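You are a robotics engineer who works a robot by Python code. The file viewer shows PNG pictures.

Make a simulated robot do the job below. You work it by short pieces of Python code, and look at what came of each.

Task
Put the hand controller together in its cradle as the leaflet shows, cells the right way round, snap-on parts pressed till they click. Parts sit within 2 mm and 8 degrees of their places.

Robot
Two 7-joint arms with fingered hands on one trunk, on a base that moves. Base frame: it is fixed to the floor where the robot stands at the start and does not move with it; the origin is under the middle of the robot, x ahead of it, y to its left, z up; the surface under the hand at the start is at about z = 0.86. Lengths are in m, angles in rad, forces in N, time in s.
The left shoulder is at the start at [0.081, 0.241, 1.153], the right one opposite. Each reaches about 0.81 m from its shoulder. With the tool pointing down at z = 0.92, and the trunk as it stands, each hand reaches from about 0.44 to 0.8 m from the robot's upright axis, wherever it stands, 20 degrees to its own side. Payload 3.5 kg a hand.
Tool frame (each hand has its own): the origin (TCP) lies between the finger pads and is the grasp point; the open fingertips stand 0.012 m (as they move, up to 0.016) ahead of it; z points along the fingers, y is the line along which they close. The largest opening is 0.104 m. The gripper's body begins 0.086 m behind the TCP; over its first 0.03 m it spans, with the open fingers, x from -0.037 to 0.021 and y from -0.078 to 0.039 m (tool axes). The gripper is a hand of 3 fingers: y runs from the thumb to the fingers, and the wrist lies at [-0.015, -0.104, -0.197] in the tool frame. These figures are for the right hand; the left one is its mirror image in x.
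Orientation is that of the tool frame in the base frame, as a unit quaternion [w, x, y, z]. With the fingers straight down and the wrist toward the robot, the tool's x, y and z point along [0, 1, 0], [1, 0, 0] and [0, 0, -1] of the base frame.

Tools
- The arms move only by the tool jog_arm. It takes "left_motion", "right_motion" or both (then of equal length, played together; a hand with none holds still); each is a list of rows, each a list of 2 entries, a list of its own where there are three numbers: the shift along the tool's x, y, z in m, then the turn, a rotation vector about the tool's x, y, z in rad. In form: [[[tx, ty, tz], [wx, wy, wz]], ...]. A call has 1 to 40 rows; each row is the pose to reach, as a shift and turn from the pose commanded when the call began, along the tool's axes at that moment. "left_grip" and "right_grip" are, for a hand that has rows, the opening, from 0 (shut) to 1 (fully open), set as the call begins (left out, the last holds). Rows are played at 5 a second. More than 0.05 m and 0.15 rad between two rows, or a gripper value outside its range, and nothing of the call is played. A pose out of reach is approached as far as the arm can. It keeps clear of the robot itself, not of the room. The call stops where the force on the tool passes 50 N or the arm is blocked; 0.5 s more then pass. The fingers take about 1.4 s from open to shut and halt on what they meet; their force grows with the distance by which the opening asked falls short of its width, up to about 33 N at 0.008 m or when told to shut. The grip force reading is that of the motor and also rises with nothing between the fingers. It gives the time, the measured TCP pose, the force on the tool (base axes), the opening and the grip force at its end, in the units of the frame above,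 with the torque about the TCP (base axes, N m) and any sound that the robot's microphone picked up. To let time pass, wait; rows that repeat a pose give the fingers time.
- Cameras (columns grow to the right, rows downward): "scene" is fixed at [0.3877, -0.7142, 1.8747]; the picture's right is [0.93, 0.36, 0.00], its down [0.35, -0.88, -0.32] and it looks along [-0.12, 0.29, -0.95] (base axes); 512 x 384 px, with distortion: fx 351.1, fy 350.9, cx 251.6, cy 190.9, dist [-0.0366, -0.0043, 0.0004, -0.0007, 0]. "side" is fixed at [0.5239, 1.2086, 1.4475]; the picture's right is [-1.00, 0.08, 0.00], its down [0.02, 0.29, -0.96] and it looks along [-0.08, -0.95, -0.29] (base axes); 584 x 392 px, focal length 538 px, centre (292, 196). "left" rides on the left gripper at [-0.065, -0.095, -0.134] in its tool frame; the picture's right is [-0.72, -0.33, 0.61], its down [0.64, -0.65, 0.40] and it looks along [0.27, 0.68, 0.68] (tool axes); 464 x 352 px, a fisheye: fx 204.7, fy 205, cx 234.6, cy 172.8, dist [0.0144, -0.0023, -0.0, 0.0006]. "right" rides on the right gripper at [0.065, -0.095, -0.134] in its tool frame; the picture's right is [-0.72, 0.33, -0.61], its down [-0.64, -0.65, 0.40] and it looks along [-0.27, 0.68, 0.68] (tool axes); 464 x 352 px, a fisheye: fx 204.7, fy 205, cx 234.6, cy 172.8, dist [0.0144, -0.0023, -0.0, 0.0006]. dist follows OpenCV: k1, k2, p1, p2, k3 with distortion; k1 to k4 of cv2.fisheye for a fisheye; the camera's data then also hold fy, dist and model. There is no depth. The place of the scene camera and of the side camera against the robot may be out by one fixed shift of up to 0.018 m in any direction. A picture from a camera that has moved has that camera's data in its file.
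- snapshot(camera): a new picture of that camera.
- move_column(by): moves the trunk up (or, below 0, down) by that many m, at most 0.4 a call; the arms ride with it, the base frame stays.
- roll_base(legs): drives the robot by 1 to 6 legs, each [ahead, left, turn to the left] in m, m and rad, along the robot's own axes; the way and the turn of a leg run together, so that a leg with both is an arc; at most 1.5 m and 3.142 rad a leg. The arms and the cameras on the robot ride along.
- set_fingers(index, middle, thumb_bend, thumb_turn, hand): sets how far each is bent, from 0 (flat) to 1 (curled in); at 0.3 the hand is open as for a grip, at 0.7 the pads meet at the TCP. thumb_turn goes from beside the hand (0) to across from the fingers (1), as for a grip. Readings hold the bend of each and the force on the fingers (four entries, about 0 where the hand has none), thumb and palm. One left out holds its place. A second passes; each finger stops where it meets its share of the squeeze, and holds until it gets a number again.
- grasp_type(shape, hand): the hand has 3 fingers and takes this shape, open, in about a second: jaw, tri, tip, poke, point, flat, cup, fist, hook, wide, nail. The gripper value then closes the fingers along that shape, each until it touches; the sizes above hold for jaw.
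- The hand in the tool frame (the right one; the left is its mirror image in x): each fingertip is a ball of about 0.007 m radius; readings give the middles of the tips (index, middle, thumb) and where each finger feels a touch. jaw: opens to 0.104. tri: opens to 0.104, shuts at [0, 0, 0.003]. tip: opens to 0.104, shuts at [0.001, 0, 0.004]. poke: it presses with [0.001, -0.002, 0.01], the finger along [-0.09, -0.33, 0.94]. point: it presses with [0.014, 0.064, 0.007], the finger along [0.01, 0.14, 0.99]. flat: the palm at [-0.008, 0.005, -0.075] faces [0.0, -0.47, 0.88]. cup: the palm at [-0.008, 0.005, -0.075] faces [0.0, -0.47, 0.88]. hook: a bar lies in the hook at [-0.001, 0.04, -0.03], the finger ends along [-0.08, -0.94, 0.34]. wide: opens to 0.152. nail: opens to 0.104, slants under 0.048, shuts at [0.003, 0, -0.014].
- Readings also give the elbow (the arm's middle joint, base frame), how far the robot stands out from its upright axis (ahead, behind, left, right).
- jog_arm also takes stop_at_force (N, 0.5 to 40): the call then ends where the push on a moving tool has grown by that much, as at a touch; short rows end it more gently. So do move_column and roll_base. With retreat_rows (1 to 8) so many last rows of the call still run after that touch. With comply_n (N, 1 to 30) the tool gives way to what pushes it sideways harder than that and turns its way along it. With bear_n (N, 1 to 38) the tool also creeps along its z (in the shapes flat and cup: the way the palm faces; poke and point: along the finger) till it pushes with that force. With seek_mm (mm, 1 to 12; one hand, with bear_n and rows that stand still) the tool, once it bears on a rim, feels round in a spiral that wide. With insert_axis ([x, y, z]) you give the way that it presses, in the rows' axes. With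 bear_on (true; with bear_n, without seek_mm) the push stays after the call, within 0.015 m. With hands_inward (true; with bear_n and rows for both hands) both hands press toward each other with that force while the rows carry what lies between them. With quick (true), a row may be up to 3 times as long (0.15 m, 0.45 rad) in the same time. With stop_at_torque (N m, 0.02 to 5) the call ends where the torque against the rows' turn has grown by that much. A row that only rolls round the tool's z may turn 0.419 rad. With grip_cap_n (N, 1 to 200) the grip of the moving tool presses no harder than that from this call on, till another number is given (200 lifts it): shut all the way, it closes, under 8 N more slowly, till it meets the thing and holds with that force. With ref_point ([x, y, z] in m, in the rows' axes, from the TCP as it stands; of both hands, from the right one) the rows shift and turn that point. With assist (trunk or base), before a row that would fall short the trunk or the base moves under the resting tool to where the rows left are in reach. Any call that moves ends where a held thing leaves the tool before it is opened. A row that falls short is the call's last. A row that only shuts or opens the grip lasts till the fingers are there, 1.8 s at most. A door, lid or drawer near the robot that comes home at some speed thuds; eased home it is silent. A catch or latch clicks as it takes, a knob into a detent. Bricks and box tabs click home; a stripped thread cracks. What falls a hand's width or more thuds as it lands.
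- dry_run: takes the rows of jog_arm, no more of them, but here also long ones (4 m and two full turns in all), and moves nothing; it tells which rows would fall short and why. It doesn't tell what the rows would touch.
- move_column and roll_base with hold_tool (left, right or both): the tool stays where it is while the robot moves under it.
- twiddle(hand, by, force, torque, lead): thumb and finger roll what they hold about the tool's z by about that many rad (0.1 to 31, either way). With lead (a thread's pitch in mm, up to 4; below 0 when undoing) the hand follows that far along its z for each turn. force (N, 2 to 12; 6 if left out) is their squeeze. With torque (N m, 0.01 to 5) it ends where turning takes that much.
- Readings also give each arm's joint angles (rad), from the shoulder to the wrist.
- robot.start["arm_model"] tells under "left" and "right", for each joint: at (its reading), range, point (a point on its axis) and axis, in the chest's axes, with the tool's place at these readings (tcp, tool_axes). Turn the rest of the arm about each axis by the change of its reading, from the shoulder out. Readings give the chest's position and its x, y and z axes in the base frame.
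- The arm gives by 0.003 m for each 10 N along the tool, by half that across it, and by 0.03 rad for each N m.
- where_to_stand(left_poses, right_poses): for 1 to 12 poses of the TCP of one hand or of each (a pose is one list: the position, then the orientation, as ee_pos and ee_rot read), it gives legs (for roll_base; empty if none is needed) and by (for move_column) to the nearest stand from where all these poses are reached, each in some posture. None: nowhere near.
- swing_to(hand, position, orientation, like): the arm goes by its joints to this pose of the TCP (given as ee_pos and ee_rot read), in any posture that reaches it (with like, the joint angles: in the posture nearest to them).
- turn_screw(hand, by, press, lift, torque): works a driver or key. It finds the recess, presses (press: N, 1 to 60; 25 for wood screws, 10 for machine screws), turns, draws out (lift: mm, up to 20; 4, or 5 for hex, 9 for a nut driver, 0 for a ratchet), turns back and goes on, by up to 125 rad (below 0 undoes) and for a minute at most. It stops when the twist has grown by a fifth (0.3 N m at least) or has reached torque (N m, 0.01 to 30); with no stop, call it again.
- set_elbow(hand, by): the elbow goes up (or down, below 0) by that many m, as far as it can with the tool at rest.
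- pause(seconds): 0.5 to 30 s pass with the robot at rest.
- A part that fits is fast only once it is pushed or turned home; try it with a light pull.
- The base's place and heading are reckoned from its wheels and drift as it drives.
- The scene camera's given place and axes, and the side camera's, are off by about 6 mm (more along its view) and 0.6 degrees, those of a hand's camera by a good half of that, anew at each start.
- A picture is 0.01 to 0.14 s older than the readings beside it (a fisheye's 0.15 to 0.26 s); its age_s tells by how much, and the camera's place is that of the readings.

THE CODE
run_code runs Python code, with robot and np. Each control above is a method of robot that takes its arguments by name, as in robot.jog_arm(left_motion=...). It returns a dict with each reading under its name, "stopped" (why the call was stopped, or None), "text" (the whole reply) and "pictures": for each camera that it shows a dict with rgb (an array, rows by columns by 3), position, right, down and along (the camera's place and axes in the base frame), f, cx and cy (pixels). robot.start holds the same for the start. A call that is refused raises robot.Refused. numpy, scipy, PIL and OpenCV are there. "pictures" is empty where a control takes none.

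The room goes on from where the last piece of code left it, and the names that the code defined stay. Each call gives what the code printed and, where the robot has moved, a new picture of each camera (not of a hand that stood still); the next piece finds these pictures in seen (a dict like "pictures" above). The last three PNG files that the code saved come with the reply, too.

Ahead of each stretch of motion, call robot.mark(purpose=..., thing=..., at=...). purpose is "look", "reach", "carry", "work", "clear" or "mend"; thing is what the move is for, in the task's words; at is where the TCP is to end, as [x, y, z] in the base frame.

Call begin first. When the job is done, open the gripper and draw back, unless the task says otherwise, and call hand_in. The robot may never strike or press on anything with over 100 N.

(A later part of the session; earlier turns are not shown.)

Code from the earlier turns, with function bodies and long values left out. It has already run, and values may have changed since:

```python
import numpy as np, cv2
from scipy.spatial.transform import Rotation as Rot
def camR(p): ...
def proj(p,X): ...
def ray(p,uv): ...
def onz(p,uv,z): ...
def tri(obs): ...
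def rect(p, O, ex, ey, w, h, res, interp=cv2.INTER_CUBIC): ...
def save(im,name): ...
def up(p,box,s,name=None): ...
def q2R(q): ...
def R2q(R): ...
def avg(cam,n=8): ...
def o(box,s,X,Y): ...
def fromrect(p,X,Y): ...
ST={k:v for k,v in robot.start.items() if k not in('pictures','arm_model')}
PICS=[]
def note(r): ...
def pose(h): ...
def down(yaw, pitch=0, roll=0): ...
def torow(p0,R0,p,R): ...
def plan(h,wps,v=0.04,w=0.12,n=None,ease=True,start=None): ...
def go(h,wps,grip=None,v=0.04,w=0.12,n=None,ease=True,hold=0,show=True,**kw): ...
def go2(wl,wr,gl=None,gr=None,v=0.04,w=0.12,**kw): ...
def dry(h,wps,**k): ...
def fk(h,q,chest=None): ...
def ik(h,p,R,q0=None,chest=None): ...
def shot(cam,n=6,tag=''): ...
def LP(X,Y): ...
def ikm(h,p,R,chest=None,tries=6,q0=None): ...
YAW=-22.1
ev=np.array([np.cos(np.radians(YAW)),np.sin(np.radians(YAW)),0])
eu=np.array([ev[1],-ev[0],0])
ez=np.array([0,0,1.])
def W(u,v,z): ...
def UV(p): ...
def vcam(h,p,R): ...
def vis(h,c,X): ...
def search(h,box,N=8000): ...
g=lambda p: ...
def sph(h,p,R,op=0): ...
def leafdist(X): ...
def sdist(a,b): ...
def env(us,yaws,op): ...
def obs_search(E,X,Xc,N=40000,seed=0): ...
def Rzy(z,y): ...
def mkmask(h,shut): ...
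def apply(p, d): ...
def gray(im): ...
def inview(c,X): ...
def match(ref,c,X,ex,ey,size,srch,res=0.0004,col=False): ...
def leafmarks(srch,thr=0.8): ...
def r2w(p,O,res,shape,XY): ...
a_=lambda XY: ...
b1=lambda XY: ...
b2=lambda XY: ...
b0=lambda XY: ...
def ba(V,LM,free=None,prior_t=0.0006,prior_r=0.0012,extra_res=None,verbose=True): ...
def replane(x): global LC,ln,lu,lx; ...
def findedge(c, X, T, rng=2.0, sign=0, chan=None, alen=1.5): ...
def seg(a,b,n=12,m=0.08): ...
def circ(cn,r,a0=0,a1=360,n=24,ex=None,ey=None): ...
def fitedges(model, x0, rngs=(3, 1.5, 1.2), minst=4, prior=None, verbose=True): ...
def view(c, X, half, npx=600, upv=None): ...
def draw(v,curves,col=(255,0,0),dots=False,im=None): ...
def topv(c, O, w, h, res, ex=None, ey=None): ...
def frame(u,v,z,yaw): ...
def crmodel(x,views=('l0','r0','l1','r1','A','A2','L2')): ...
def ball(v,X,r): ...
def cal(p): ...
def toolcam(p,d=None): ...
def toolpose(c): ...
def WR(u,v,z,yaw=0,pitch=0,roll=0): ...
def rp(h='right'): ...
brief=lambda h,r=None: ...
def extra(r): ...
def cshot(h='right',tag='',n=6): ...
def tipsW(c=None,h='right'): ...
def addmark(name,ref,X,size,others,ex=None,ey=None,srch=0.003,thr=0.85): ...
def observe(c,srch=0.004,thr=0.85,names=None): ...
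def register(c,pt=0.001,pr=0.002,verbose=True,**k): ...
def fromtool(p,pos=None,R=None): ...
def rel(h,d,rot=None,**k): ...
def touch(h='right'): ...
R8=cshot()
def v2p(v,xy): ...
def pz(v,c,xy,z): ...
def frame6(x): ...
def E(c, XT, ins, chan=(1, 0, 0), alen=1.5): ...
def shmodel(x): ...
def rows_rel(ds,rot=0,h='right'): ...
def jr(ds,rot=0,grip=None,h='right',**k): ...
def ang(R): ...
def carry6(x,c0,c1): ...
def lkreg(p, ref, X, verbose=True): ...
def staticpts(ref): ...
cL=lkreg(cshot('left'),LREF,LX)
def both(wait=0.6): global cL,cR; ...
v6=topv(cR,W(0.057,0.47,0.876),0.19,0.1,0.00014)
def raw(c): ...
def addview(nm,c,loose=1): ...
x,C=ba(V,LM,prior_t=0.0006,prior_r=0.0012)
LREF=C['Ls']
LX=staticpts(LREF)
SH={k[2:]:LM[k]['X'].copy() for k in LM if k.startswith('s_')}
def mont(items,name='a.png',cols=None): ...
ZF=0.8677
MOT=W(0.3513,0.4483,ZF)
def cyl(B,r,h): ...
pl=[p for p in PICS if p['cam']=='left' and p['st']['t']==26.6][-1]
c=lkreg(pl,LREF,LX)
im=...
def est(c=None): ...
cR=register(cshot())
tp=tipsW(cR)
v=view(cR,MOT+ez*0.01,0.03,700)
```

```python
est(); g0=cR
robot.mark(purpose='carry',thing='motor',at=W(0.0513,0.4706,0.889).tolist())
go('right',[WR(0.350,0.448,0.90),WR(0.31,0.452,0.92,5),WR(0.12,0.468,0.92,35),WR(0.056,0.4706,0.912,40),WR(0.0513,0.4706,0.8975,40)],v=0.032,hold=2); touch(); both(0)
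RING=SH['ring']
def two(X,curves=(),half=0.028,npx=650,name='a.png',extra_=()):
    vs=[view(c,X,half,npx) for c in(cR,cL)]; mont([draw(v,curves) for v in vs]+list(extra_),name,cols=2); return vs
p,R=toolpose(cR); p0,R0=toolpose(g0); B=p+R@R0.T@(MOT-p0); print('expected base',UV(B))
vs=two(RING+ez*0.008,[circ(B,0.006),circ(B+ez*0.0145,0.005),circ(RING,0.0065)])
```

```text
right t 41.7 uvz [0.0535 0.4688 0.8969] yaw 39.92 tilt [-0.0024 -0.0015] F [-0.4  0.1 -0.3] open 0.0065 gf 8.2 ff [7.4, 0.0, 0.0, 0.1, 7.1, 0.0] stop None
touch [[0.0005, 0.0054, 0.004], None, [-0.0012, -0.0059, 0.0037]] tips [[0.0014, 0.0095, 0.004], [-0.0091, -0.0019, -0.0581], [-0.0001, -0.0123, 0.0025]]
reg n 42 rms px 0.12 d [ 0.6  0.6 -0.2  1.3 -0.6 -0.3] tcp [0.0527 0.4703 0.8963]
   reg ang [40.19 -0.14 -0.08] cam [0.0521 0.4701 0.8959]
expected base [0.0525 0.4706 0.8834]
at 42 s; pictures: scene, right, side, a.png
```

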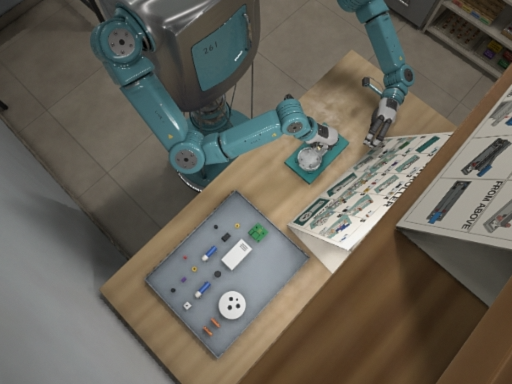

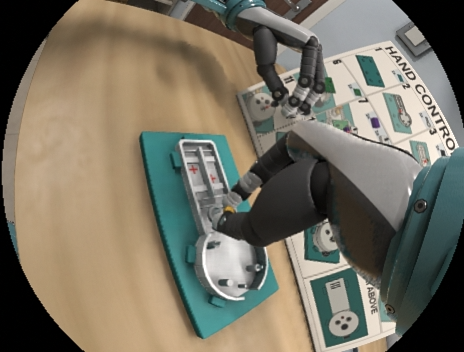

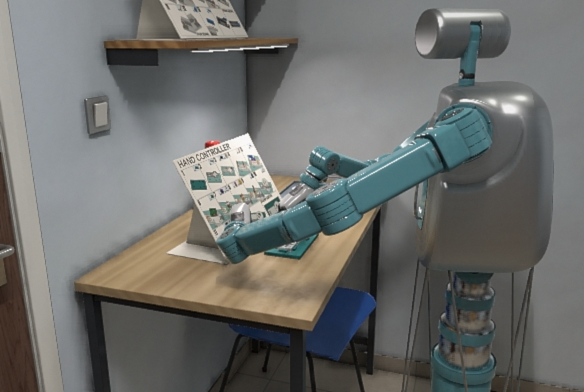

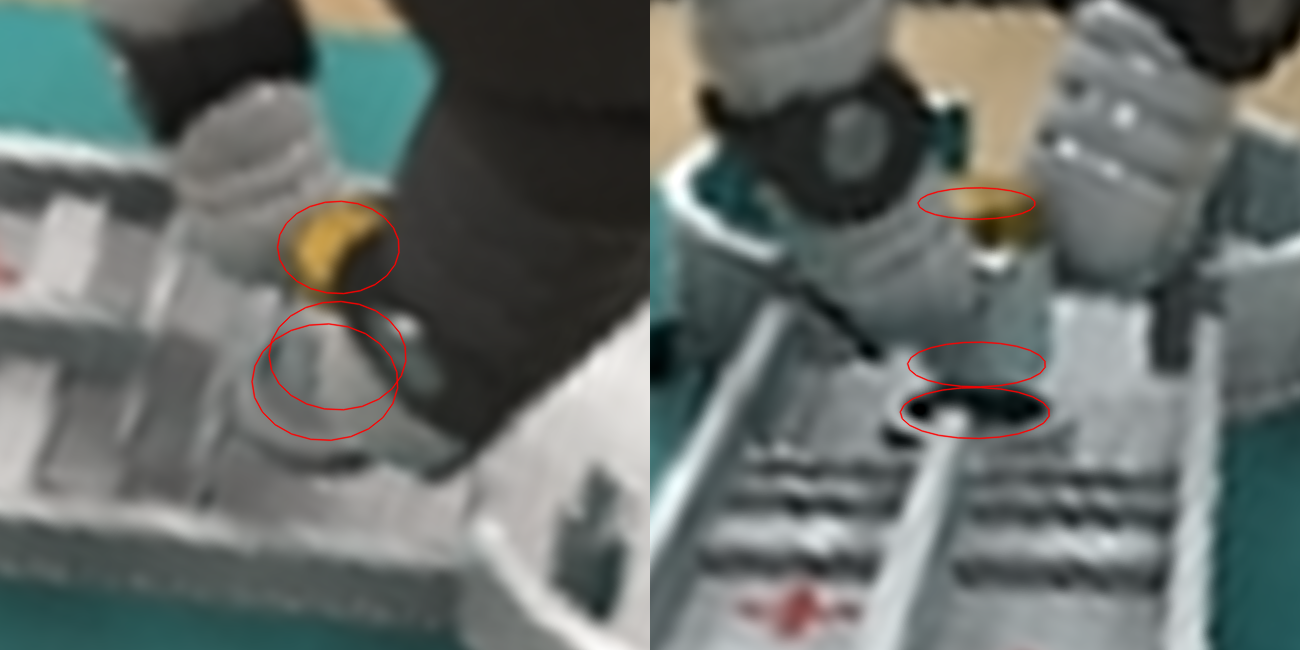

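```python
def bear(n,rows=3,**k):
    r=note(robot.jog_arm(right_motion=[[[0,0,0],[0,0,0]]]*rows,bear_n=n,**k)); rp(); extra(r); touch(); return r
jr([(-0.0015,0.0005,-0.001),(-0.0019,0.0006,-0.003)])
bear(3); both(0)
p,R=toolpose(cR); B=p+R@R0.T@(MOT-p0); print('expected base',UV(B))
B0=RING-ez*0.0031
vs=two(RING+ez*0.005,[circ(B0+ez*0.0145,0.005),circ(RING,0.0065)])
```

```text
right t 42.4 uvz [0.0505 0.4705 0.8966] yaw 39.92 tilt [-0.0024 -0.0015] F [ 0.9  0.1 -0.2] open 0.0065 gf 7.8 ff [7.4, 0.0, 0.1, 0.1, 7.3, 0.0] stop None
right t 43.4 uvz [0.0495 0.4705 0.892 ] yaw 39.92 tilt [-0.0024 -0.0015] F [ 0.7 -0.1  0.2] open 0.0065 gf 7.3 ff [7.6, 0.0, 0.1, 0.0, 7.3, 0.1] stop None
touch [[0.0006, 0.0049, 0.0042], None, [-0.0015, -0.0064, 0.0048]] tips [[0.0014, 0.0095, 0.004], [-0.0091, -0.0019, -0.0581], [-0.0001, -0.0123, 0.0025]]
reg n 41 rms px 0.24 d [ 0.3  0.8  0.7  0.3 -1.  -1.4] tcp [0.0503 0.4707 0.8919]
   reg ang [40.14 -0.21 -0.09] cam [0.0498 0.4701 0.8926]
expected base [0.0501 0.471  0.879 ]
at 43 s; pictures: scene, right, side, a.png
```

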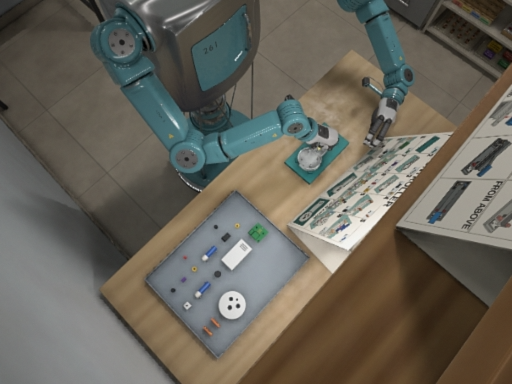

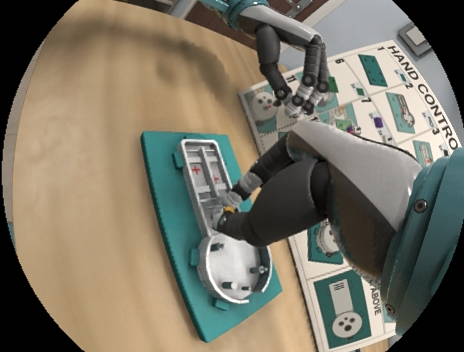

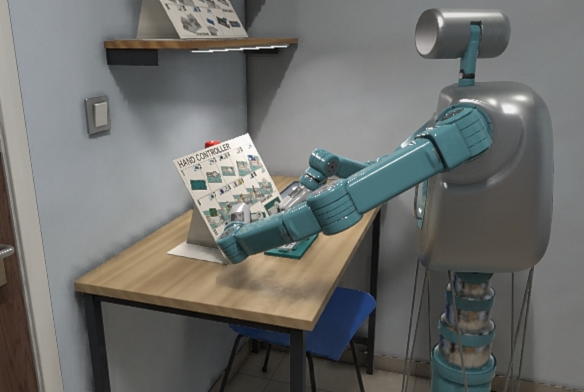

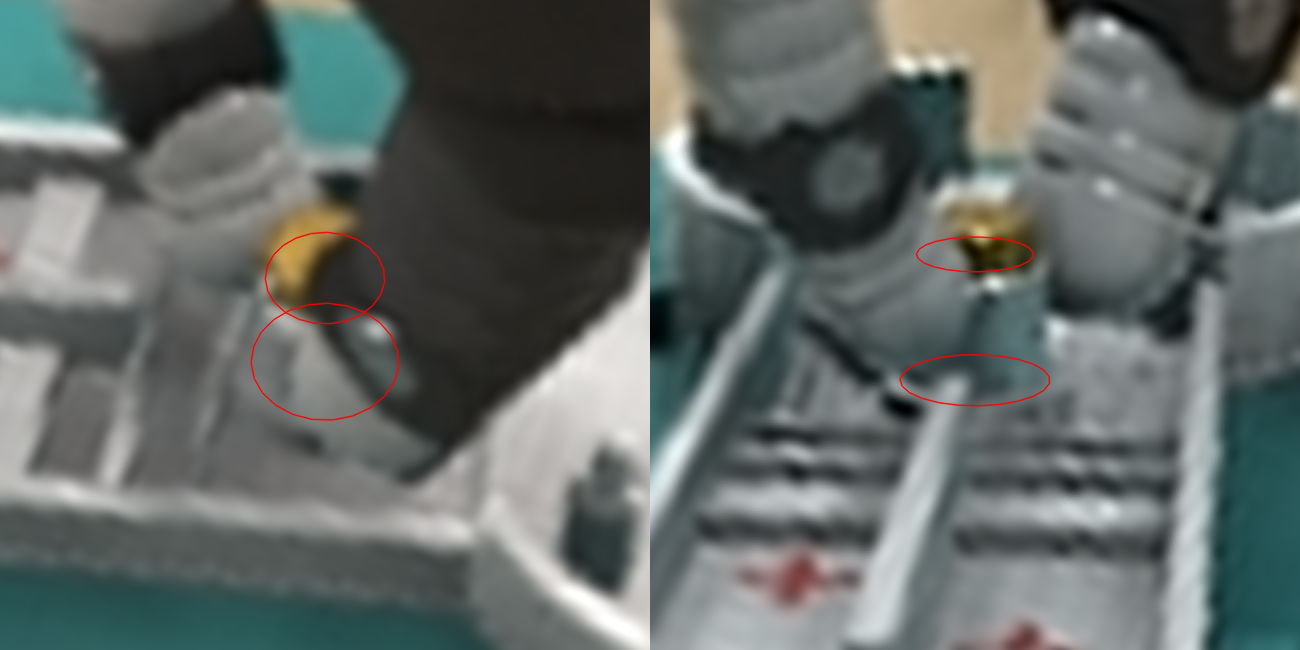

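```python
r=jr([(0.0006,-0.0001,0)]*7,bear_n=4); touch(); both(0)
p,R=toolpose(cR); B=p+R@R0.T@(MOT-p0); print('expected base',UV(B))
vs=two(RING+ez*0.005,[circ(B0+ez*0.0145,0.005),circ(RING,0.0065)])
```

```text
right t 45.0 uvz [0.0499 0.4702 0.8912] yaw 40.08 tilt [-0.0034  0.0029] F [-0.9  0.3  3.4] open 0.0065 gf 8.0 ff [9.2, 0.0, 0.0, 0.1, 8.4, 0.0] stop None
   | heard: snap
touch [[0.0002, 0.0059, 0.0055], None, [0.0002, -0.0075, 0.0024]] tips [[0.0014, 0.0095, 0.004], [-0.0091, -0.0019, -0.0581], [0.0018, -0.0114, 0.0028]]
reg n 42 rms px 0.21 d [-0.3  0.6  1.5  0.  -1.2 -2. ] tcp [0.0505 0.471  0.8891]
   reg ang [40.2  -0.32 -0.04] cam [0.0504 0.4703 0.8906]
expected base [0.0503 0.4713 0.8763]
at 45 s; pictures: scene, side, a.png
```

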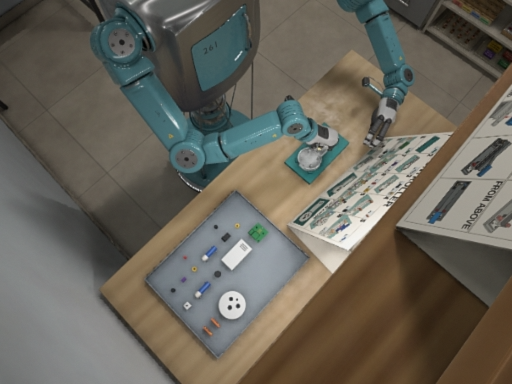

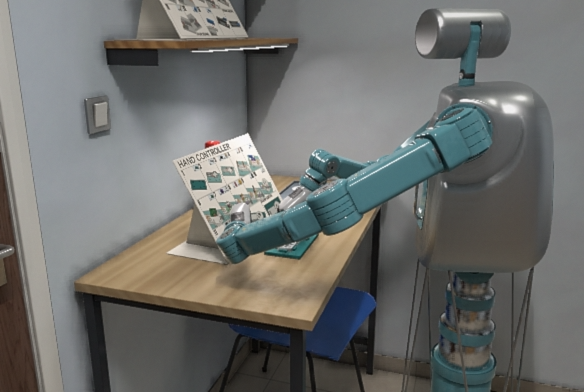

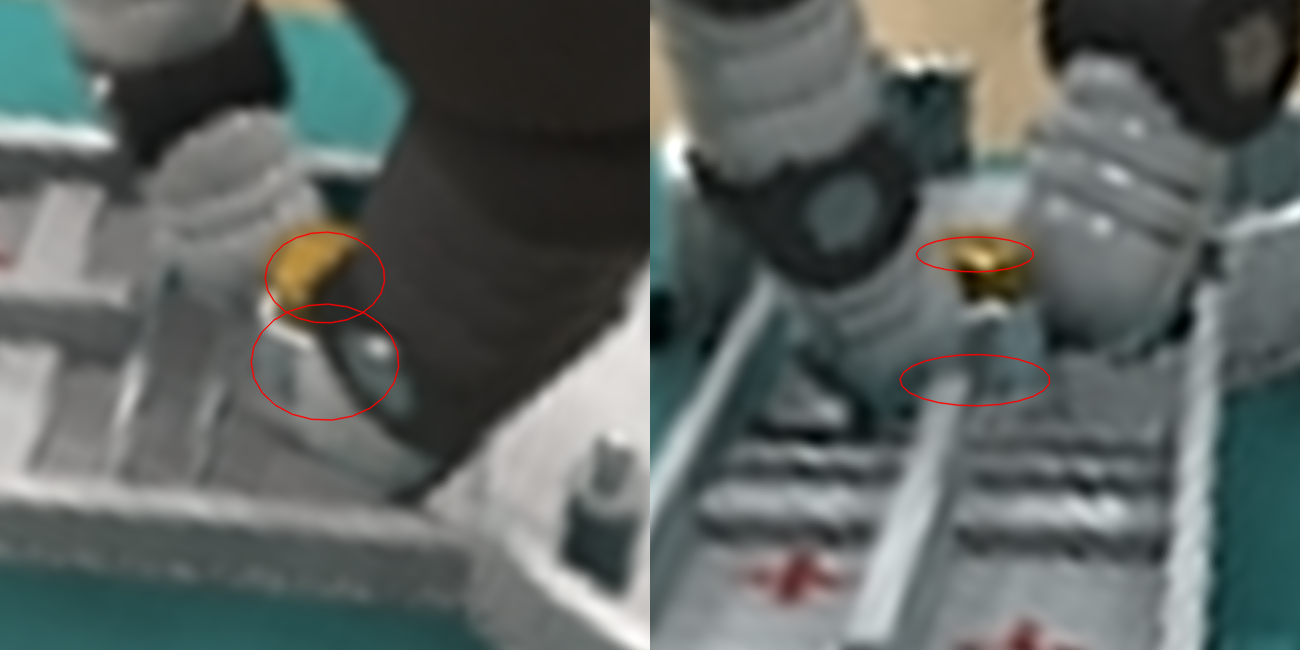

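```python
robot.mark(purpose='work',thing='motor',at=W(0.0513,0.4706,0.891).tolist())
cLp=cL
r=jr([(0,0,0.001),(0,0,0.0022),(0,0,0.0022),(0,0,0.0022)]); touch(); both(0)
def lk(c0,c1,X):
    a=gray(c0['rgb']); b=gray(c1['rgb'])
    def nz(i):
        m=cv2.GaussianBlur(i,(0,0),4); return np.clip(128+(i-m)/(m+20)*200,0,255).astype(np.uint8)
    uv=proj(c0,X).astype(np.float32); q,st,er=cv2.calcOpticalFlowPyrLK(nz(a),nz(b),uv.reshape(-1,1,2),None,winSize=(9,9),maxLevel=1,criteria=(3,50,0.001)); return q.reshape(-1,2)-proj(c1,X)
SX=np.array([SH['plusN'],SH['plusF'],SH['ribL'],W(-0.02,0.493,0.884),W(-0.02,0.451,0.884),W(0.094,0.434,0.888),W(0.094,0.505,0.888)])
print(lk(LREF,cLp,SX).round(2).tolist()); print(lk(LREF,cL,SX).round(2).tolist())
vs=two(RING+ez*0.005,[circ(B0+ez*0.0145,0.005),circ(RING,0.0065)],npx=500)
```

```text
right t 45.9 uvz [0.0494 0.4693 0.8905] yaw 40.08 tilt [-0.0019  0.0005] F [-1.4  2.4  0.5] open 0.0065 gf 7.6 ff [8.7, 0.1, 0.1, 0.0, 6.6, 0.1] stop None
touch [[-0.0005, 0.0054, 0.0046], None, [-0.0013, -0.0053, 0.0025]] tips [[0.0014, 0.0095, 0.004], [-0.0091, -0.0019, -0.0581], [0.0004, -0.0119, 0.0033]]
reg n 42 rms px 0.21 d [-0.1  1.8  0.9  1.4 -1.3 -0.6] tcp [0.0505 0.4706 0.8894]
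   reg ang [40.15 -0.25 -0.09] cam [0.0494 0.4703 0.8909]
[[0.07, -0.08], [0.16, -0.03], [-0.05, -0.08], [-0.02, -0.03], [-0.07, -0.1], [-0.06, -0.06], [-0.04, 1.42]]
[[0.04, -0.01], [0.1, -0.06], [0.2, 0.02], [0.11, -0.09], [0.14, -0.1], [0.07, -0.07], [0.09, 0.82]]
at 46 s; pictures: scene, side, a.png
```

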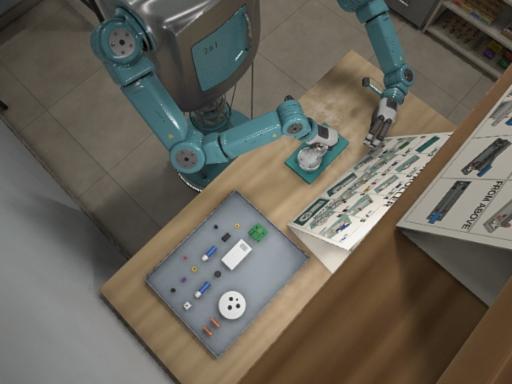

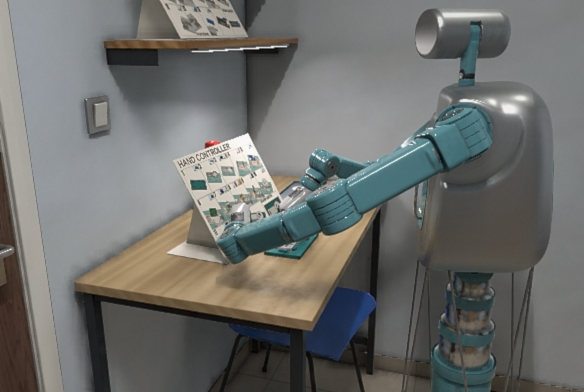

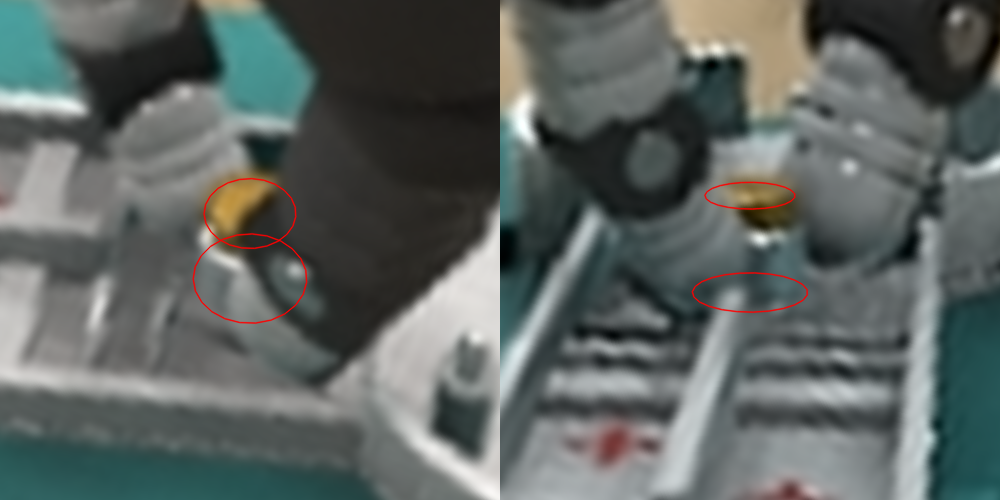

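```python
r=jr([(0.0003,0.0003,0.0012),(0.0003,0.0003,0.0025),(0.0003,0.0003,0.0025),(0.0003,0.0003,0.0025)]); touch(); both(0)
print(lk(LREF,cL,SX).round(2).tolist())
vs=two(RING+ez*0.005,[circ(B0+ez*0.0145,0.005),circ(RING,0.0065)],npx=500)
```

```text
right t 46.8 uvz [0.0509 0.4692 0.8929] yaw 40.08 tilt [-0.0019  0.0005] F [-1.5  1.2 -0.5] open 0.0065 gf 8.2 ff [7.7, 0.1, 0.0, 0.0, 7.0, 0.0] stop None
touch [[-0.0002, 0.0046, 0.0045], None, [-0.0007, -0.006, 0.0037]] tips [[0.0014, 0.0095, 0.004], [-0.0091, -0.0019, -0.0581], [0.0004, -0.0119, 0.0033]]
reg n 42 rms px 0.20 d [-1.3  1.1  1.1  1.5 -1.6 -1.6] tcp [0.0511 0.4712 0.8916]
   reg ang [40.16 -0.22 -0.13] cam [0.051  0.4716 0.8936]
[[-1.91, -2.88], [-1.77, -2.05], [-2.25, -3.17], [-2.43, -2.9], [-1.09, 1.05], [-0.38, -0.47], [-0.97, -0.63]]
at 47 s; pictures: scene, side, a.png
```

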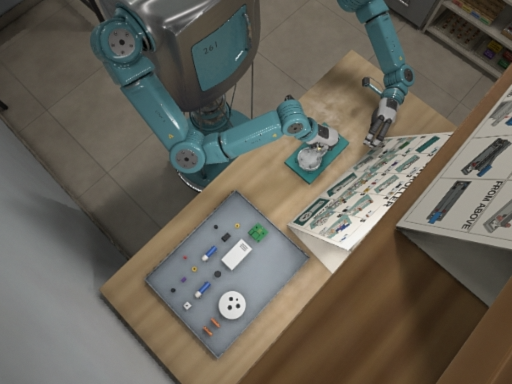

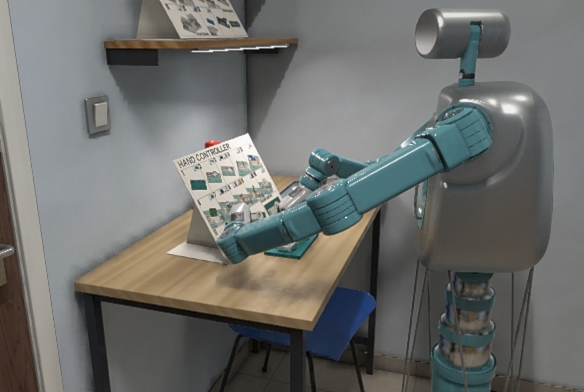

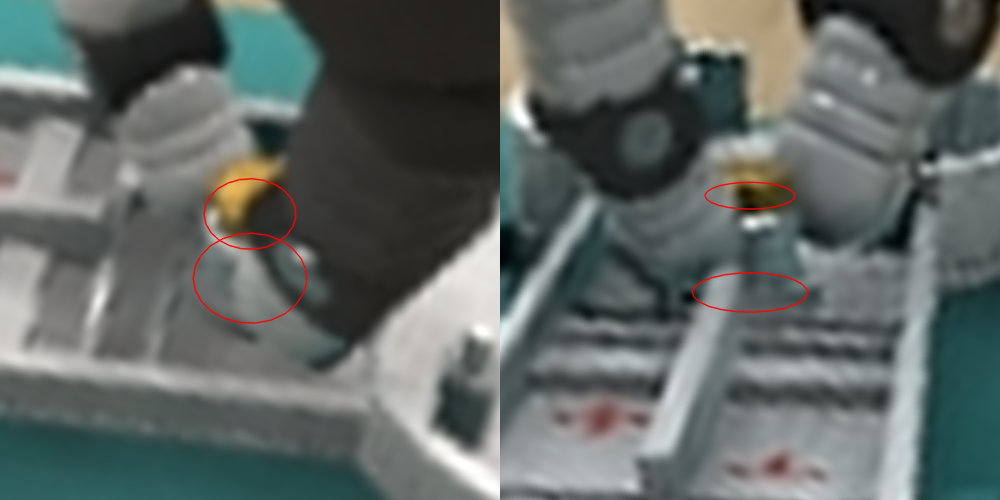

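```python
robot.mark(purpose='clear',thing='motor',at=W(0.0513,0.4706,0.91).tolist())
jr([(0,-0.0002,-0.0015),(0,-0.0002,-0.0028)])
jr([(0,0,0),(0,0,0),(0,0,0.001)],grip=0.16)
TRH=W(0.4296,0.4465,ZF); TRP=W(0.4444,0.4460,ZF)
robot.mark(purpose='reach',thing='trigger',at=(TRP+ez*0.0115).tolist())
p,_=pose('right'); u,v_,z=UV(p)
go('right',[WR(u,v_,0.905,40),WR(0.075,0.468,0.922,36),WR(0.36,0.45,0.922,3),WR(0.435,0.446,0.912,-1.5),WR(0.4444,0.446,0.897,-1.5)],grip=0.24,v=0.034,hold=2); touch(); both(0)
print(lk(LREF,cL,SX).round(2).tolist())
def box(F,x0,x1,y0,y1,z0,z1):
    top=np.array([F(x0,y0,z1),F(x1,y0,z1),F(x1,y1,z1),F(x0,y1,z1),F(x0,y0,z1)]); bot=np.array([F(x0,y0,z0),F(x1,y0,z0),F(x1,y1,z0),F(x0,y1,z0),F(x0,y0,z0)])
    return [top,bot]+[np.array([a,b]) for a,b in zip(top[:4],bot[:4])]
def trig(F): return box(F,-0.0057,0.0108,-0.0074,0.0074,0,0.0053)+box(F,0.0108,0.0168,-0.0074,0.0074,0,0.0107)+[circ(F(0,0,0.0053),0.0025)]
Ft=frame6([0.4296,0.4465,ZF,-1.5,0,0]); v=view(cR,TRH+eu*0.006+ez*0.006,0.025,650); v2=view(cL,RING,0.04,650)
mont([draw(v,trig(Ft)),v2])
```

```text
right t 47.5 uvz [0.0498 0.4705 0.8909] yaw 40.08 tilt [-0.0024 -0.0015] F [-0.3 -0.1  0.6] open 0.0065 gf 8.0 ff [7.5, 0.1, 0.1, 0.1, 7.7, 0.0] stop None
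right t 49.3 uvz [0.0511 0.4708 0.8919] yaw 40.08 tilt [-0.0005 -0.0019] F [-0.5  2.1  0.3] open 0.0186 gf 0.0 ff [0.0, 0.0, 0.0, 0.1, 2.1, 0.0] stop None
right t 52.8 uvz [0.4444 0.4446 0.8937] yaw -1.31 tilt [-0.0033  0.0023] F [ 0.6  0.1 -0.7] open 0.0269 gf 0.1 ff [0.0, 0.1, 0.0, 0.0, 0.1, 0.1] stop None
touch None tips [[-0.0001, 0.0193, 0.004], [-0.0086, -0.0043, -0.0471], [0.0001, -0.0206, 0.0028]]
reg n 3 rms px 0.03 d [ 0.2 -0.3 -0.   0.2  0.2  0.3] tcp [0.4448 0.4435 0.8949]
   reg ang [-1.49 -0.23  0.15] cam [0.4449 0.4432 0.8946]
[[-0.08, -0.34], [-0.26, -0.29], [-0.1, -0.48], [0.05, -0.32], [-0.26, -0.42], [-0.55, 0.08], [-0.3, 0.08]]
at 53 s; pictures: scene, right, side, a.png
```

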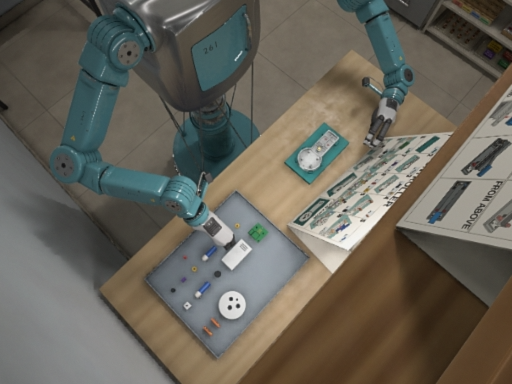

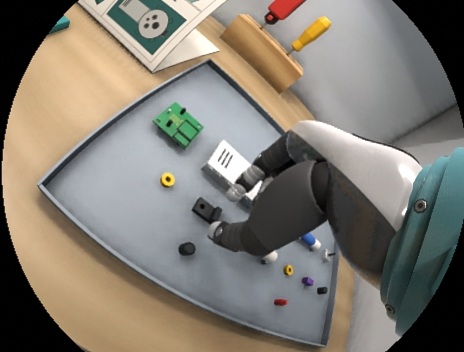

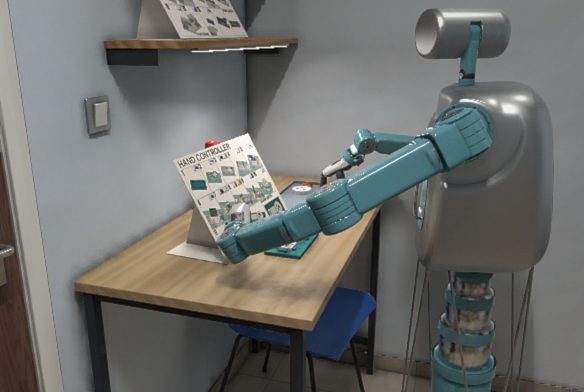

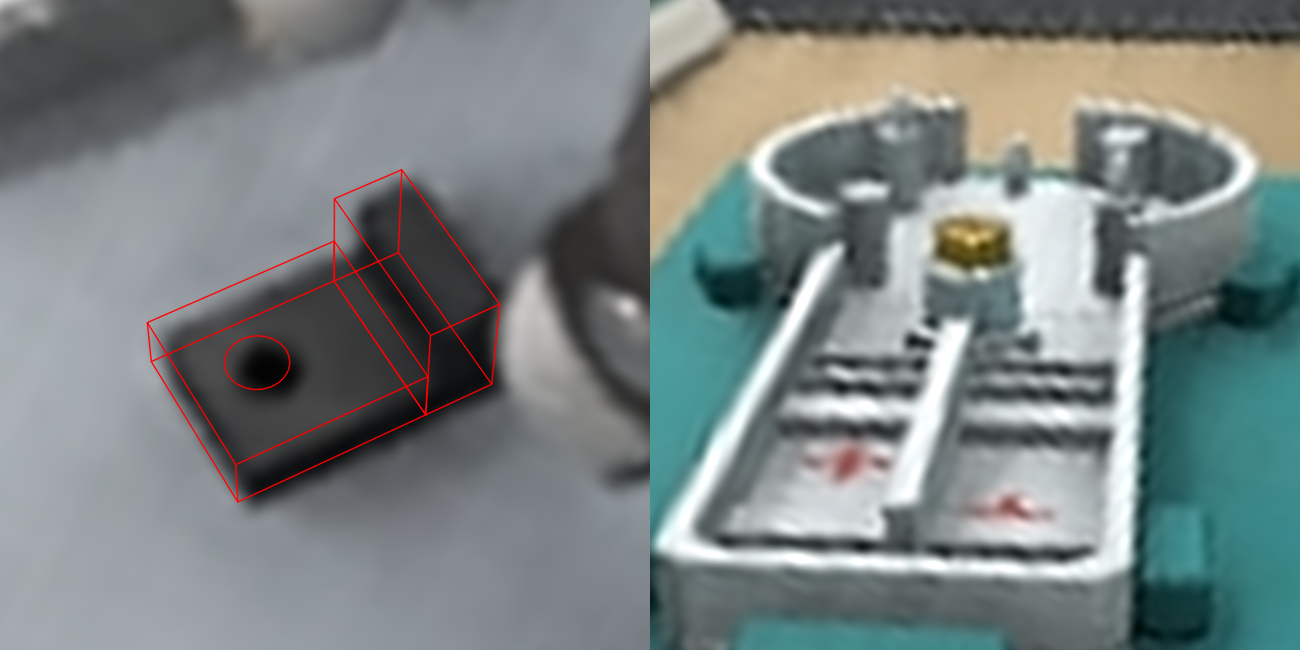

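```python
est(); hov=cR
go('right',[WR(0.4443,0.4456,0.888,-1.5),WR(0.4443,0.4456,0.8794,-1.5)],v=0.008)
r=jr([(0,0,0)],grip=0.0,grip_cap_n=10); touch()
cR=register(cshot()); g0=cR
v=view(cR,TRH+eu*0.006+ez*0.006,0.025,650); Ft=frame6([0.4296,0.4458,ZF,-1.5,0,0])
def trig(F): return box(F,-0.0057,0.0118,-0.0072,0.0072,0,0.005)+box(F,0.0118,0.0168,-0.0072,0.0072,0,0.0105)+[circ(F(0,0,0.005),0.0025,ex=F.R[:,0],ey=F.R[:,1])]
mont([draw(v,trig(Ft))])
```

```text
right t 53.9 uvz [0.4452 0.448  0.8793] yaw -1.57 tilt [-0.0049  0.0034] F [0.7 0.8 0.5] open 0.0269 gf 0.0 ff [0.0, 0.1, 0.0, 0.1, 0.1, 0.0] stop None
right t 55.5 uvz [0.4452 0.4479 0.8793] yaw -1.57 tilt [-0.0021  0.0039] F [0.1 0.5 0. ] open 0.012 gf 10.0 ff [8.7, 0.0, 0.1, 0.0, 8.5, 0.0] stop None
touch [[0.0012, 0.0077, 0.004], None, [0.001, -0.0082, 0.0025]] tips [[0.0013, 0.011, 0.0047], [-0.0081, -0.0028, -0.0515], [0.0001, -0.0135, 0.0035]]
reg n 2 rms px 0.03 d [-0.1  0.5  0.6 -0.8  0.2 -0.2] tcp [0.4443 0.4479 0.8789]
at 55 s; pictures: scene, right, side, a.png
```

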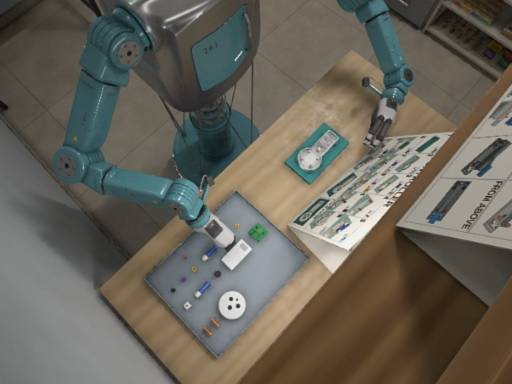

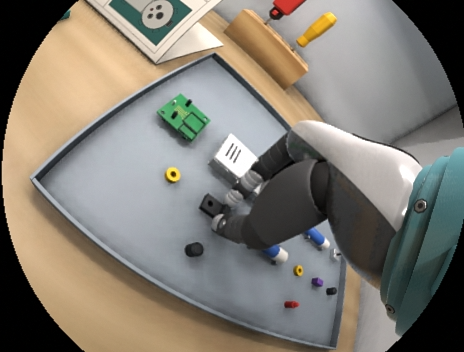

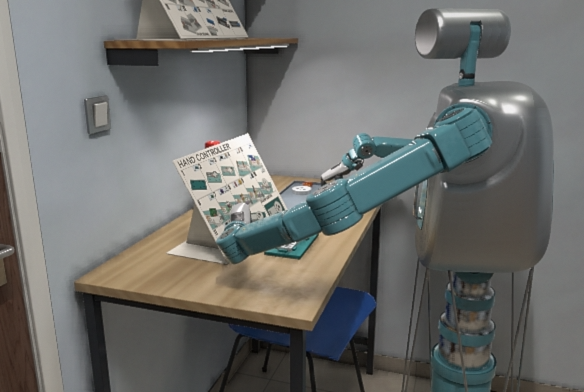

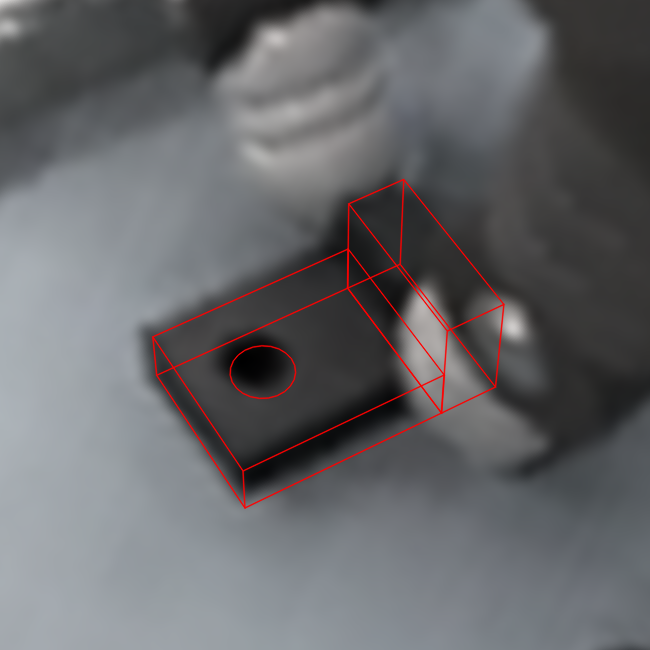

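```python
def intool(c,X): p,R=toolpose(c); return R.T@(X-p)
hole_t=intool(g0,onz(v,(253,363),ZF+0.005)); print(hole_t)
def arrive(X,off_t,yaw,pitch=0,roll=0):
    R=down(YAW+yaw,pitch,roll); return (X-R@off_t,R)
def carry(wps,grip=None,v=0.034,slow=(0.007,0.004,0.002,0.0007,0,0),**k):
    # free path to just over the last pose, then a slowing straight descent into it
    h=k.pop('h','right'); p0,R0=pose(h); pe,Re=wps[-1]
    rows=plan(h,wps[:-1]+[(pe+ez*0.011,Re)],v,k.pop('w',0.13))+[torow(p0,R0,pe+ez*d,Re) for d in slow]
    if grip is not None: k[h+'_grip']=float(grip)
    r=note(robot.jog_arm(**{h+'_motion':rows},**k)); rp(h); extra(r); return r
est(); PIN=SH['trigpin']
tgt=arrive(PIN+ez*0.0075,hole_t,-1.3); print(UV(tgt[0]))
robot.mark(purpose='carry',thing='trigger',at=(tgt[0]-ez*0.0114).tolist())
carry([WR(0.444,0.448,0.898,-1.5),WR(0.41,0.45,0.917,-1.5),WR(0.18,0.467,0.92,-1.3),tgt]); touch(); both(0)
def heldframe(c,c0,F0):
    p0,R0=toolpose(c0); p,R=toolpose(c); D=R@R0.T; O=p+D@(F0.O-p0); Rm=D@F0.R; return np.r_[UV(O),Rot.from_matrix(np.array([eu,ev,ez])@Rm).as_euler('zyx',degrees=True)]
h0=UV(onz(v,(253,363),ZF+0.005)); Ft0=frame6([h0[0],h0[1],ZF,-1.5,0,0]); xt=heldframe(cR,g0,Ft0); print(xt)
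vs=two(PIN+eu*0.003+ez*0.003,trig(frame6(xt))+cyl(PIN-ez*0.009,0.002,0.009),half=0.025)
```

```text
[ 0.0148 -0.0014  0.0062]
[0.1358 0.4704 0.8988]
right t 59.2 uvz [0.1349 0.4701 0.8976] yaw -1.06 tilt [ 0.0005 -0.0028] F [ 0.3 -0.3  0. ] open 0.0119 gf 9.7 ff [8.7, 0.0, 0.0, 0.0, 8.7, 0.0] stop None
touch [[0.0012, 0.0071, 0.0042], None, [0.0009, -0.0086, 0.0028]] tips [[0.0013, 0.011, 0.0047], [-0.0079, -0.0028, -0.0581], [0.0001, -0.0135, 0.0035]]
reg n 61 rms px 0.08 d [ 1.  -0.6  0.7  0.8 -0.3  0.3] tcp [0.1353 0.4706 0.8984]
   reg ang [-1.05 -0.06 -0.05] cam [0.1349 0.4693 0.898 ]
[ 0.1205  0.4694  0.8872 -1.1969 -0.0883 -0.1397]
at 59 s; pictures: scene, right, side, a.png
```

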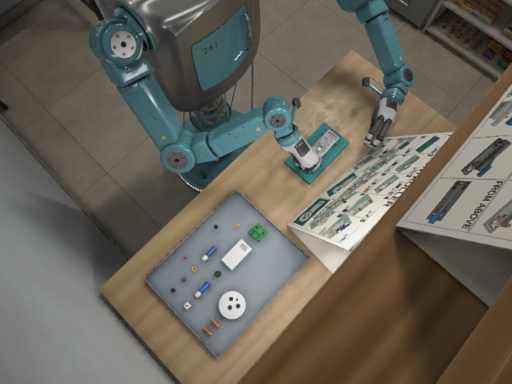

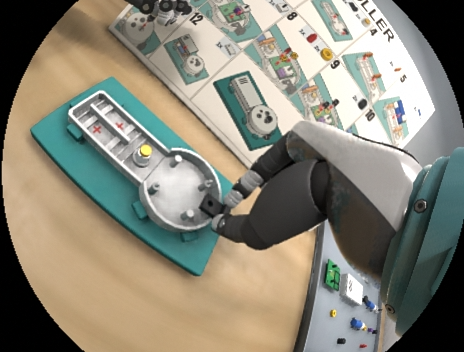

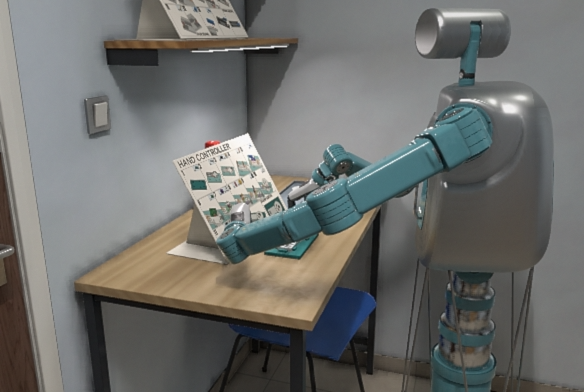

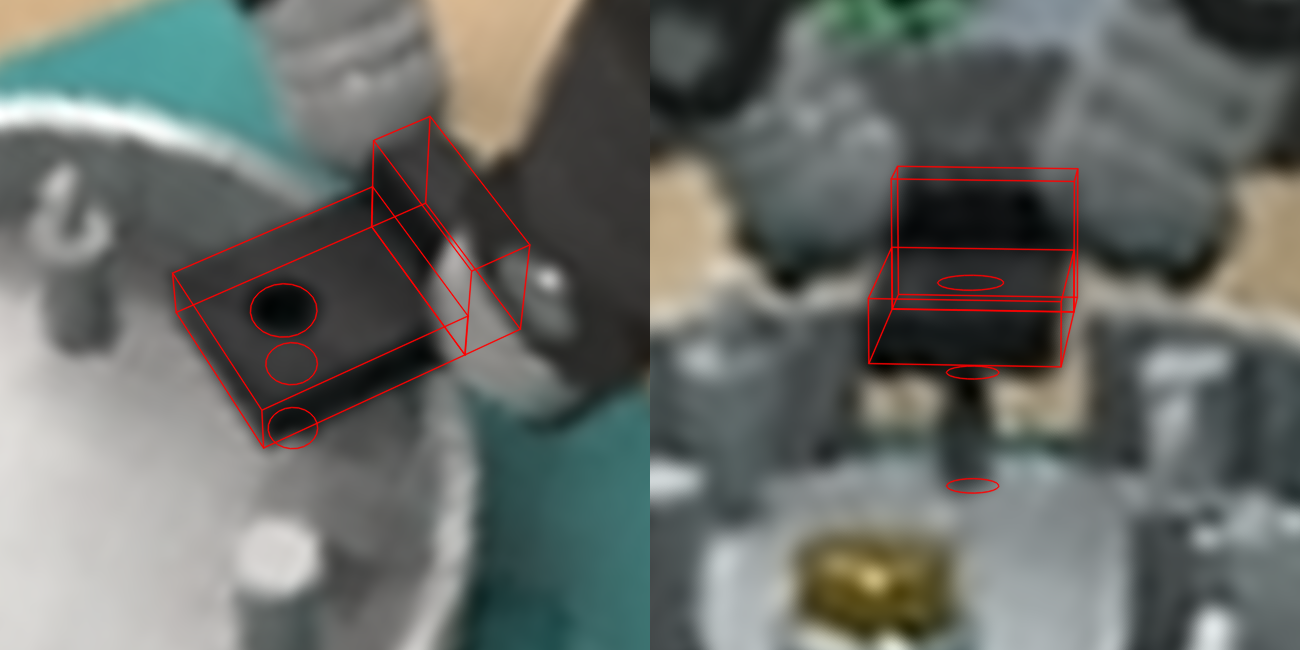

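```python
SC=W(0.0935,0.4698,0.8762)   # head centre of the shell in the reference pictures
def shT(s):
    Q=Rot.from_rotvec(ez*np.radians(s[2])).as_matrix()
    return lambda X:(np.asarray(X)-SC)@Q.T+SC+W(s[0],s[1],0)
def shedges(c,T,sides='all'):
    F=lambda x,y,z: T(SHF(x,y,z)); L,w,h,Rh,H=SD; ex=F(1,0,0)-F(0,0,0); ey=F(0,1,0)-F(0,0,0); m=F(-.08,0,h/2); hc=F(0,0,H/2); out=[]; cp=c['position']
    for a,b,nr in[((-L+.006,w),(-.04,w),ey),((-L+.006,-w),(-.04,-w),-ey),((-L,w-.005),(-L,-w+.005),-ex)]:
        if (cp-F(a[0],a[1],0))@nr<0.01: out.append(E(c,seg(F(*a,h),F(*b,h),10),m))
    for a0,a1 in[(20,135),(-135,-20)]:
        X,Tn=circ(F(0,0,H),Rh,a0,a1,16,ex,ey); k=((cp-X)*(X-F(0,0,H))).sum(1)<0
        if k.sum()>1: out.append(E(c,(X[k],Tn[k]),hc))
    return out
SD=[0.1177,0.0212,0.0103,0.0363,0.0148]
def m0(x):
    global SHF,SD
    SHF=frame6([x[0],x[1],x[2],x[3],0,0]); SD=list(x[4:9]); return shedges(C['Rs'],lambda X:X)+shedges(LREF,lambda X:X)
xsh=fitedges(m0,[0.0935,0.4698,0.8736,-1.2]+SD,(2,1.5,1.2),prior=[.002,.002,.0002,1,.001,.001,.001,.001,.001]); m0(xsh)
for k,X in SH.items(): print(k,(SHF.R.T@(X-SHF.O)*1000).round(1))
def shellpose(s0=(0,0,0),cams=None,skip=None):
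    cams=cams or (cR,cL)
    def md(s):
        out=[]
        for c in cams:
            for e in shedges(c,shT(s)):
                ok=~occluded(c,e[1])
                if ok.any(): out.append((e[0],e[1][ok],e[2][ok],e[3]))
        return out
    return fitedges(md,s0,(1.8,1.2),minst=12,prior=[.002,.002,1.5])
def occluded(c,X):
    p,R=toolpose(cR); tp=np.array(cR['st']['right_fingertips']); S=[]
    for t,k in((tp[0],(0,0.035,-0.05)),(tp[2],(0,-0.035,-0.06))):
        for a in np.linspace(0,1,8): S.append(np.r_[p+R@(t*(1-a)+np.array(k)*a),0.011+0.009*a])
    S=np.vstack([S,sph('right',p,R)[4:7]]); d=X-c['position']; D=np.linalg.norm(d,axis=1); d/=D[:,None]; q=S[:,:3]-c['position']; t=d@q.T
    dist=np.sqrt(np.maximum((q*q).sum(1)[None]-t*t,0)); return ((dist<S[None,:,3])&(t>0)&(t<D[:,None]+0.03)).any(1)
sp=shellpose(); T=shT(sp); print('pin',UV(T(PIN)),'hole',xt[:2])
s1=shellpose(cams=(cR,)); print(UV(shT(s1)(PIN)))
v6=topv(cR,W(0.057,0.47,0.8885),0.18,0.09,0.00015); save(draw(v6,[e[1] for e in shedges(cR,T)]+[T(SH[k]) for k in SH],dots=True),'a.png')
```

```text
fit [ 0.095   0.4697  0.8736 -1.1694  0.1181  0.0211  0.0104  0.0353  0.0165] n 84 rms px 0.14
plusN [-90.1  -8.    2.7]
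plusF [-79.1   9.9   2.4]
postFL [-19.1  17.4  15.4]
postNR [ 14.8 -17.   15.3]
pinFR [15.4 17.3 20. ]
trigpin [26.   0.2 11.4]
ring [-43.7   0.1   5.7]
ribL [-108.8   -0.    11.9]
ribR [-60.6   0.1  11.9]
Traceback (most recent call last):
  File "code57", line 36, in <module>
    sp=shellpose(); T=shT(sp); print('pin',UV(T(PIN)),'hole',xt[:2])
  File "code57", line 29, in shellpose
    return fitedges(md,s0,(1.8,1.2),minst=12,prior=[.002,.002,1.5])
ValueError: operands could not be broadcast together with shapes (7,2) (8,2)
at 59 s; pictures: none, as the robot has not moved
```

```python
def shellpose(s0=(0,0,0),cams=None,hide=None):
    cams=cams or (cR,cL); base=[]
    for c in cams:
        for e in shedges(c,lambda X:X):
            ok=~occluded(c,e[1])
            if hide is not None: ok&=~hide(UV(e[1]))
            if ok.any(): base.append((c,e[1][ok],e[2][ok],e[3]))
    def md(s): T=shT(s); return [(c,T(X),Tn,o) for c,X,Tn,o in base]
    return fitedges(md,s0,(1.8,1.2),minst=12,prior=[.002,.002,1.5])
sp=shellpose(); T=shT(sp); print('pin',UV(T(PIN)),'hole',xt[:2])
s1=shellpose(cams=(cR,)); print(UV(shT(s1)(PIN)))
v6=topv(cR,W(0.057,0.47,0.8885),0.18,0.09,0.00015); save(draw(v6,[e[1] for e in shedges(cR,T)]+[T(SH[k]) for k in SH],dots=True),'a.png')
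```

```text
fit [0.0008 0.0003 0.1283] n 71 rms px 0.16
pin [0.1217 0.4697 0.8851] hole [0.1205 0.4694]
fit [ 0.0008  0.0002 -0.0062] n 39 rms px 0.13
[0.1217 0.4696 0.8851]
at 59 s; pictures: a.png
```

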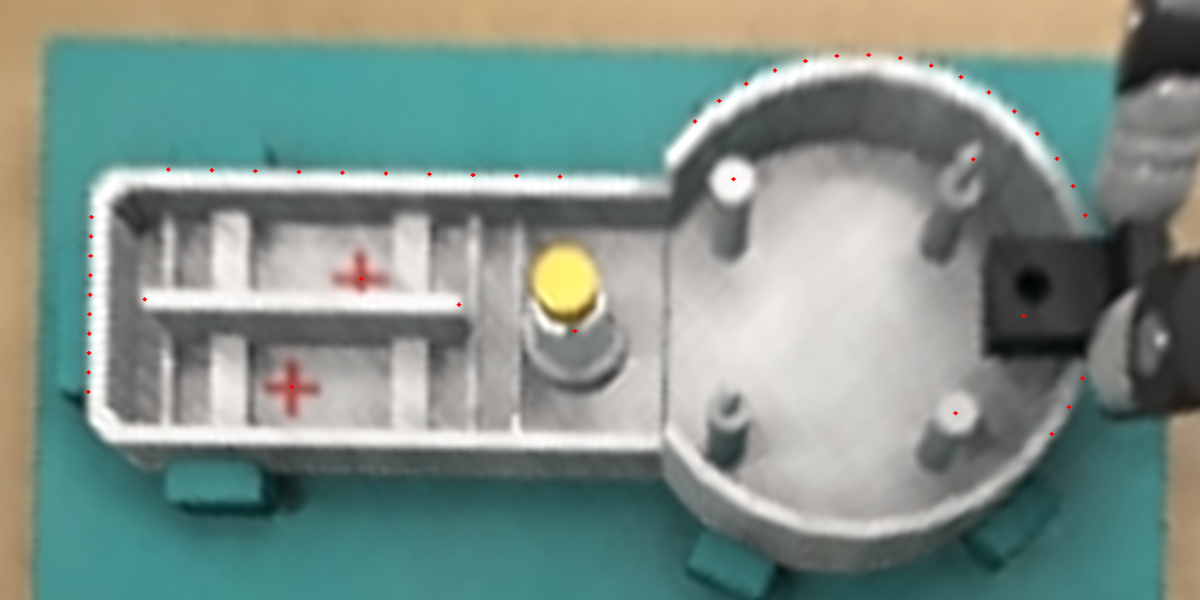

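```python
jr([(0.0012,0.0003,-0.0003),(0.0012,0.0003,-0.001)]+[(0.0012,0.0003,-z) for z in(0.003,0.0055,0.008,0.0095,0.0105,0.0107,0.0107)],stop_at_force=2.5); touch(); both(0)
xt=heldframe(cR,g0,Ft0); print(xt); sp=shellpose(); T=shT(sp)
vs=two(PIN+eu*0.003-ez*0.002,trig(frame6(xt))+[circ(T(PIN),0.002)],half=0.025)
```

```text
right t 61.4 uvz [0.1383 0.4707 0.8898] yaw -1.06 tilt [0. 0.] F [ 0.2 -0.2  1.3] open 0.0121 gf 9.8 ff [9.0, 0.0, 0.0, 0.0, 9.1, 0.0] stop stopped in row 9 (right hand): the force on the tool changed by as much as was asked; the commanded pose now lies on the row's line, as far along as the tool got
   | stopped in row 9 (right hand): the force on the tool changed by as much as was asked; the commanded pose now lies on the row's line, as far along as the tool got
touch [[0.0014, 0.0073, 0.0034], None, [0.0005, -0.0083, 0.0035]] tips [[0.0013, 0.011, 0.0047], [-0.0079, -0.0028, -0.0581], [0.0001, -0.0135, 0.0035]]
reg n 59 rms px 0.11 d [-0.5  0.3  0.5  0.1 -0.4  0.8] tcp [0.1369 0.4712 0.8878]
   reg ang [-1.06 -0.07 -0.06] cam [0.137  0.4712 0.8886]
[ 0.122   0.47    0.8766 -1.2074 -0.0742 -0.1481]
fit [0.0004 0.0006 0.1852] n 66 rms px 0.14
at 61 s; pictures: scene, right, side, a.png
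```

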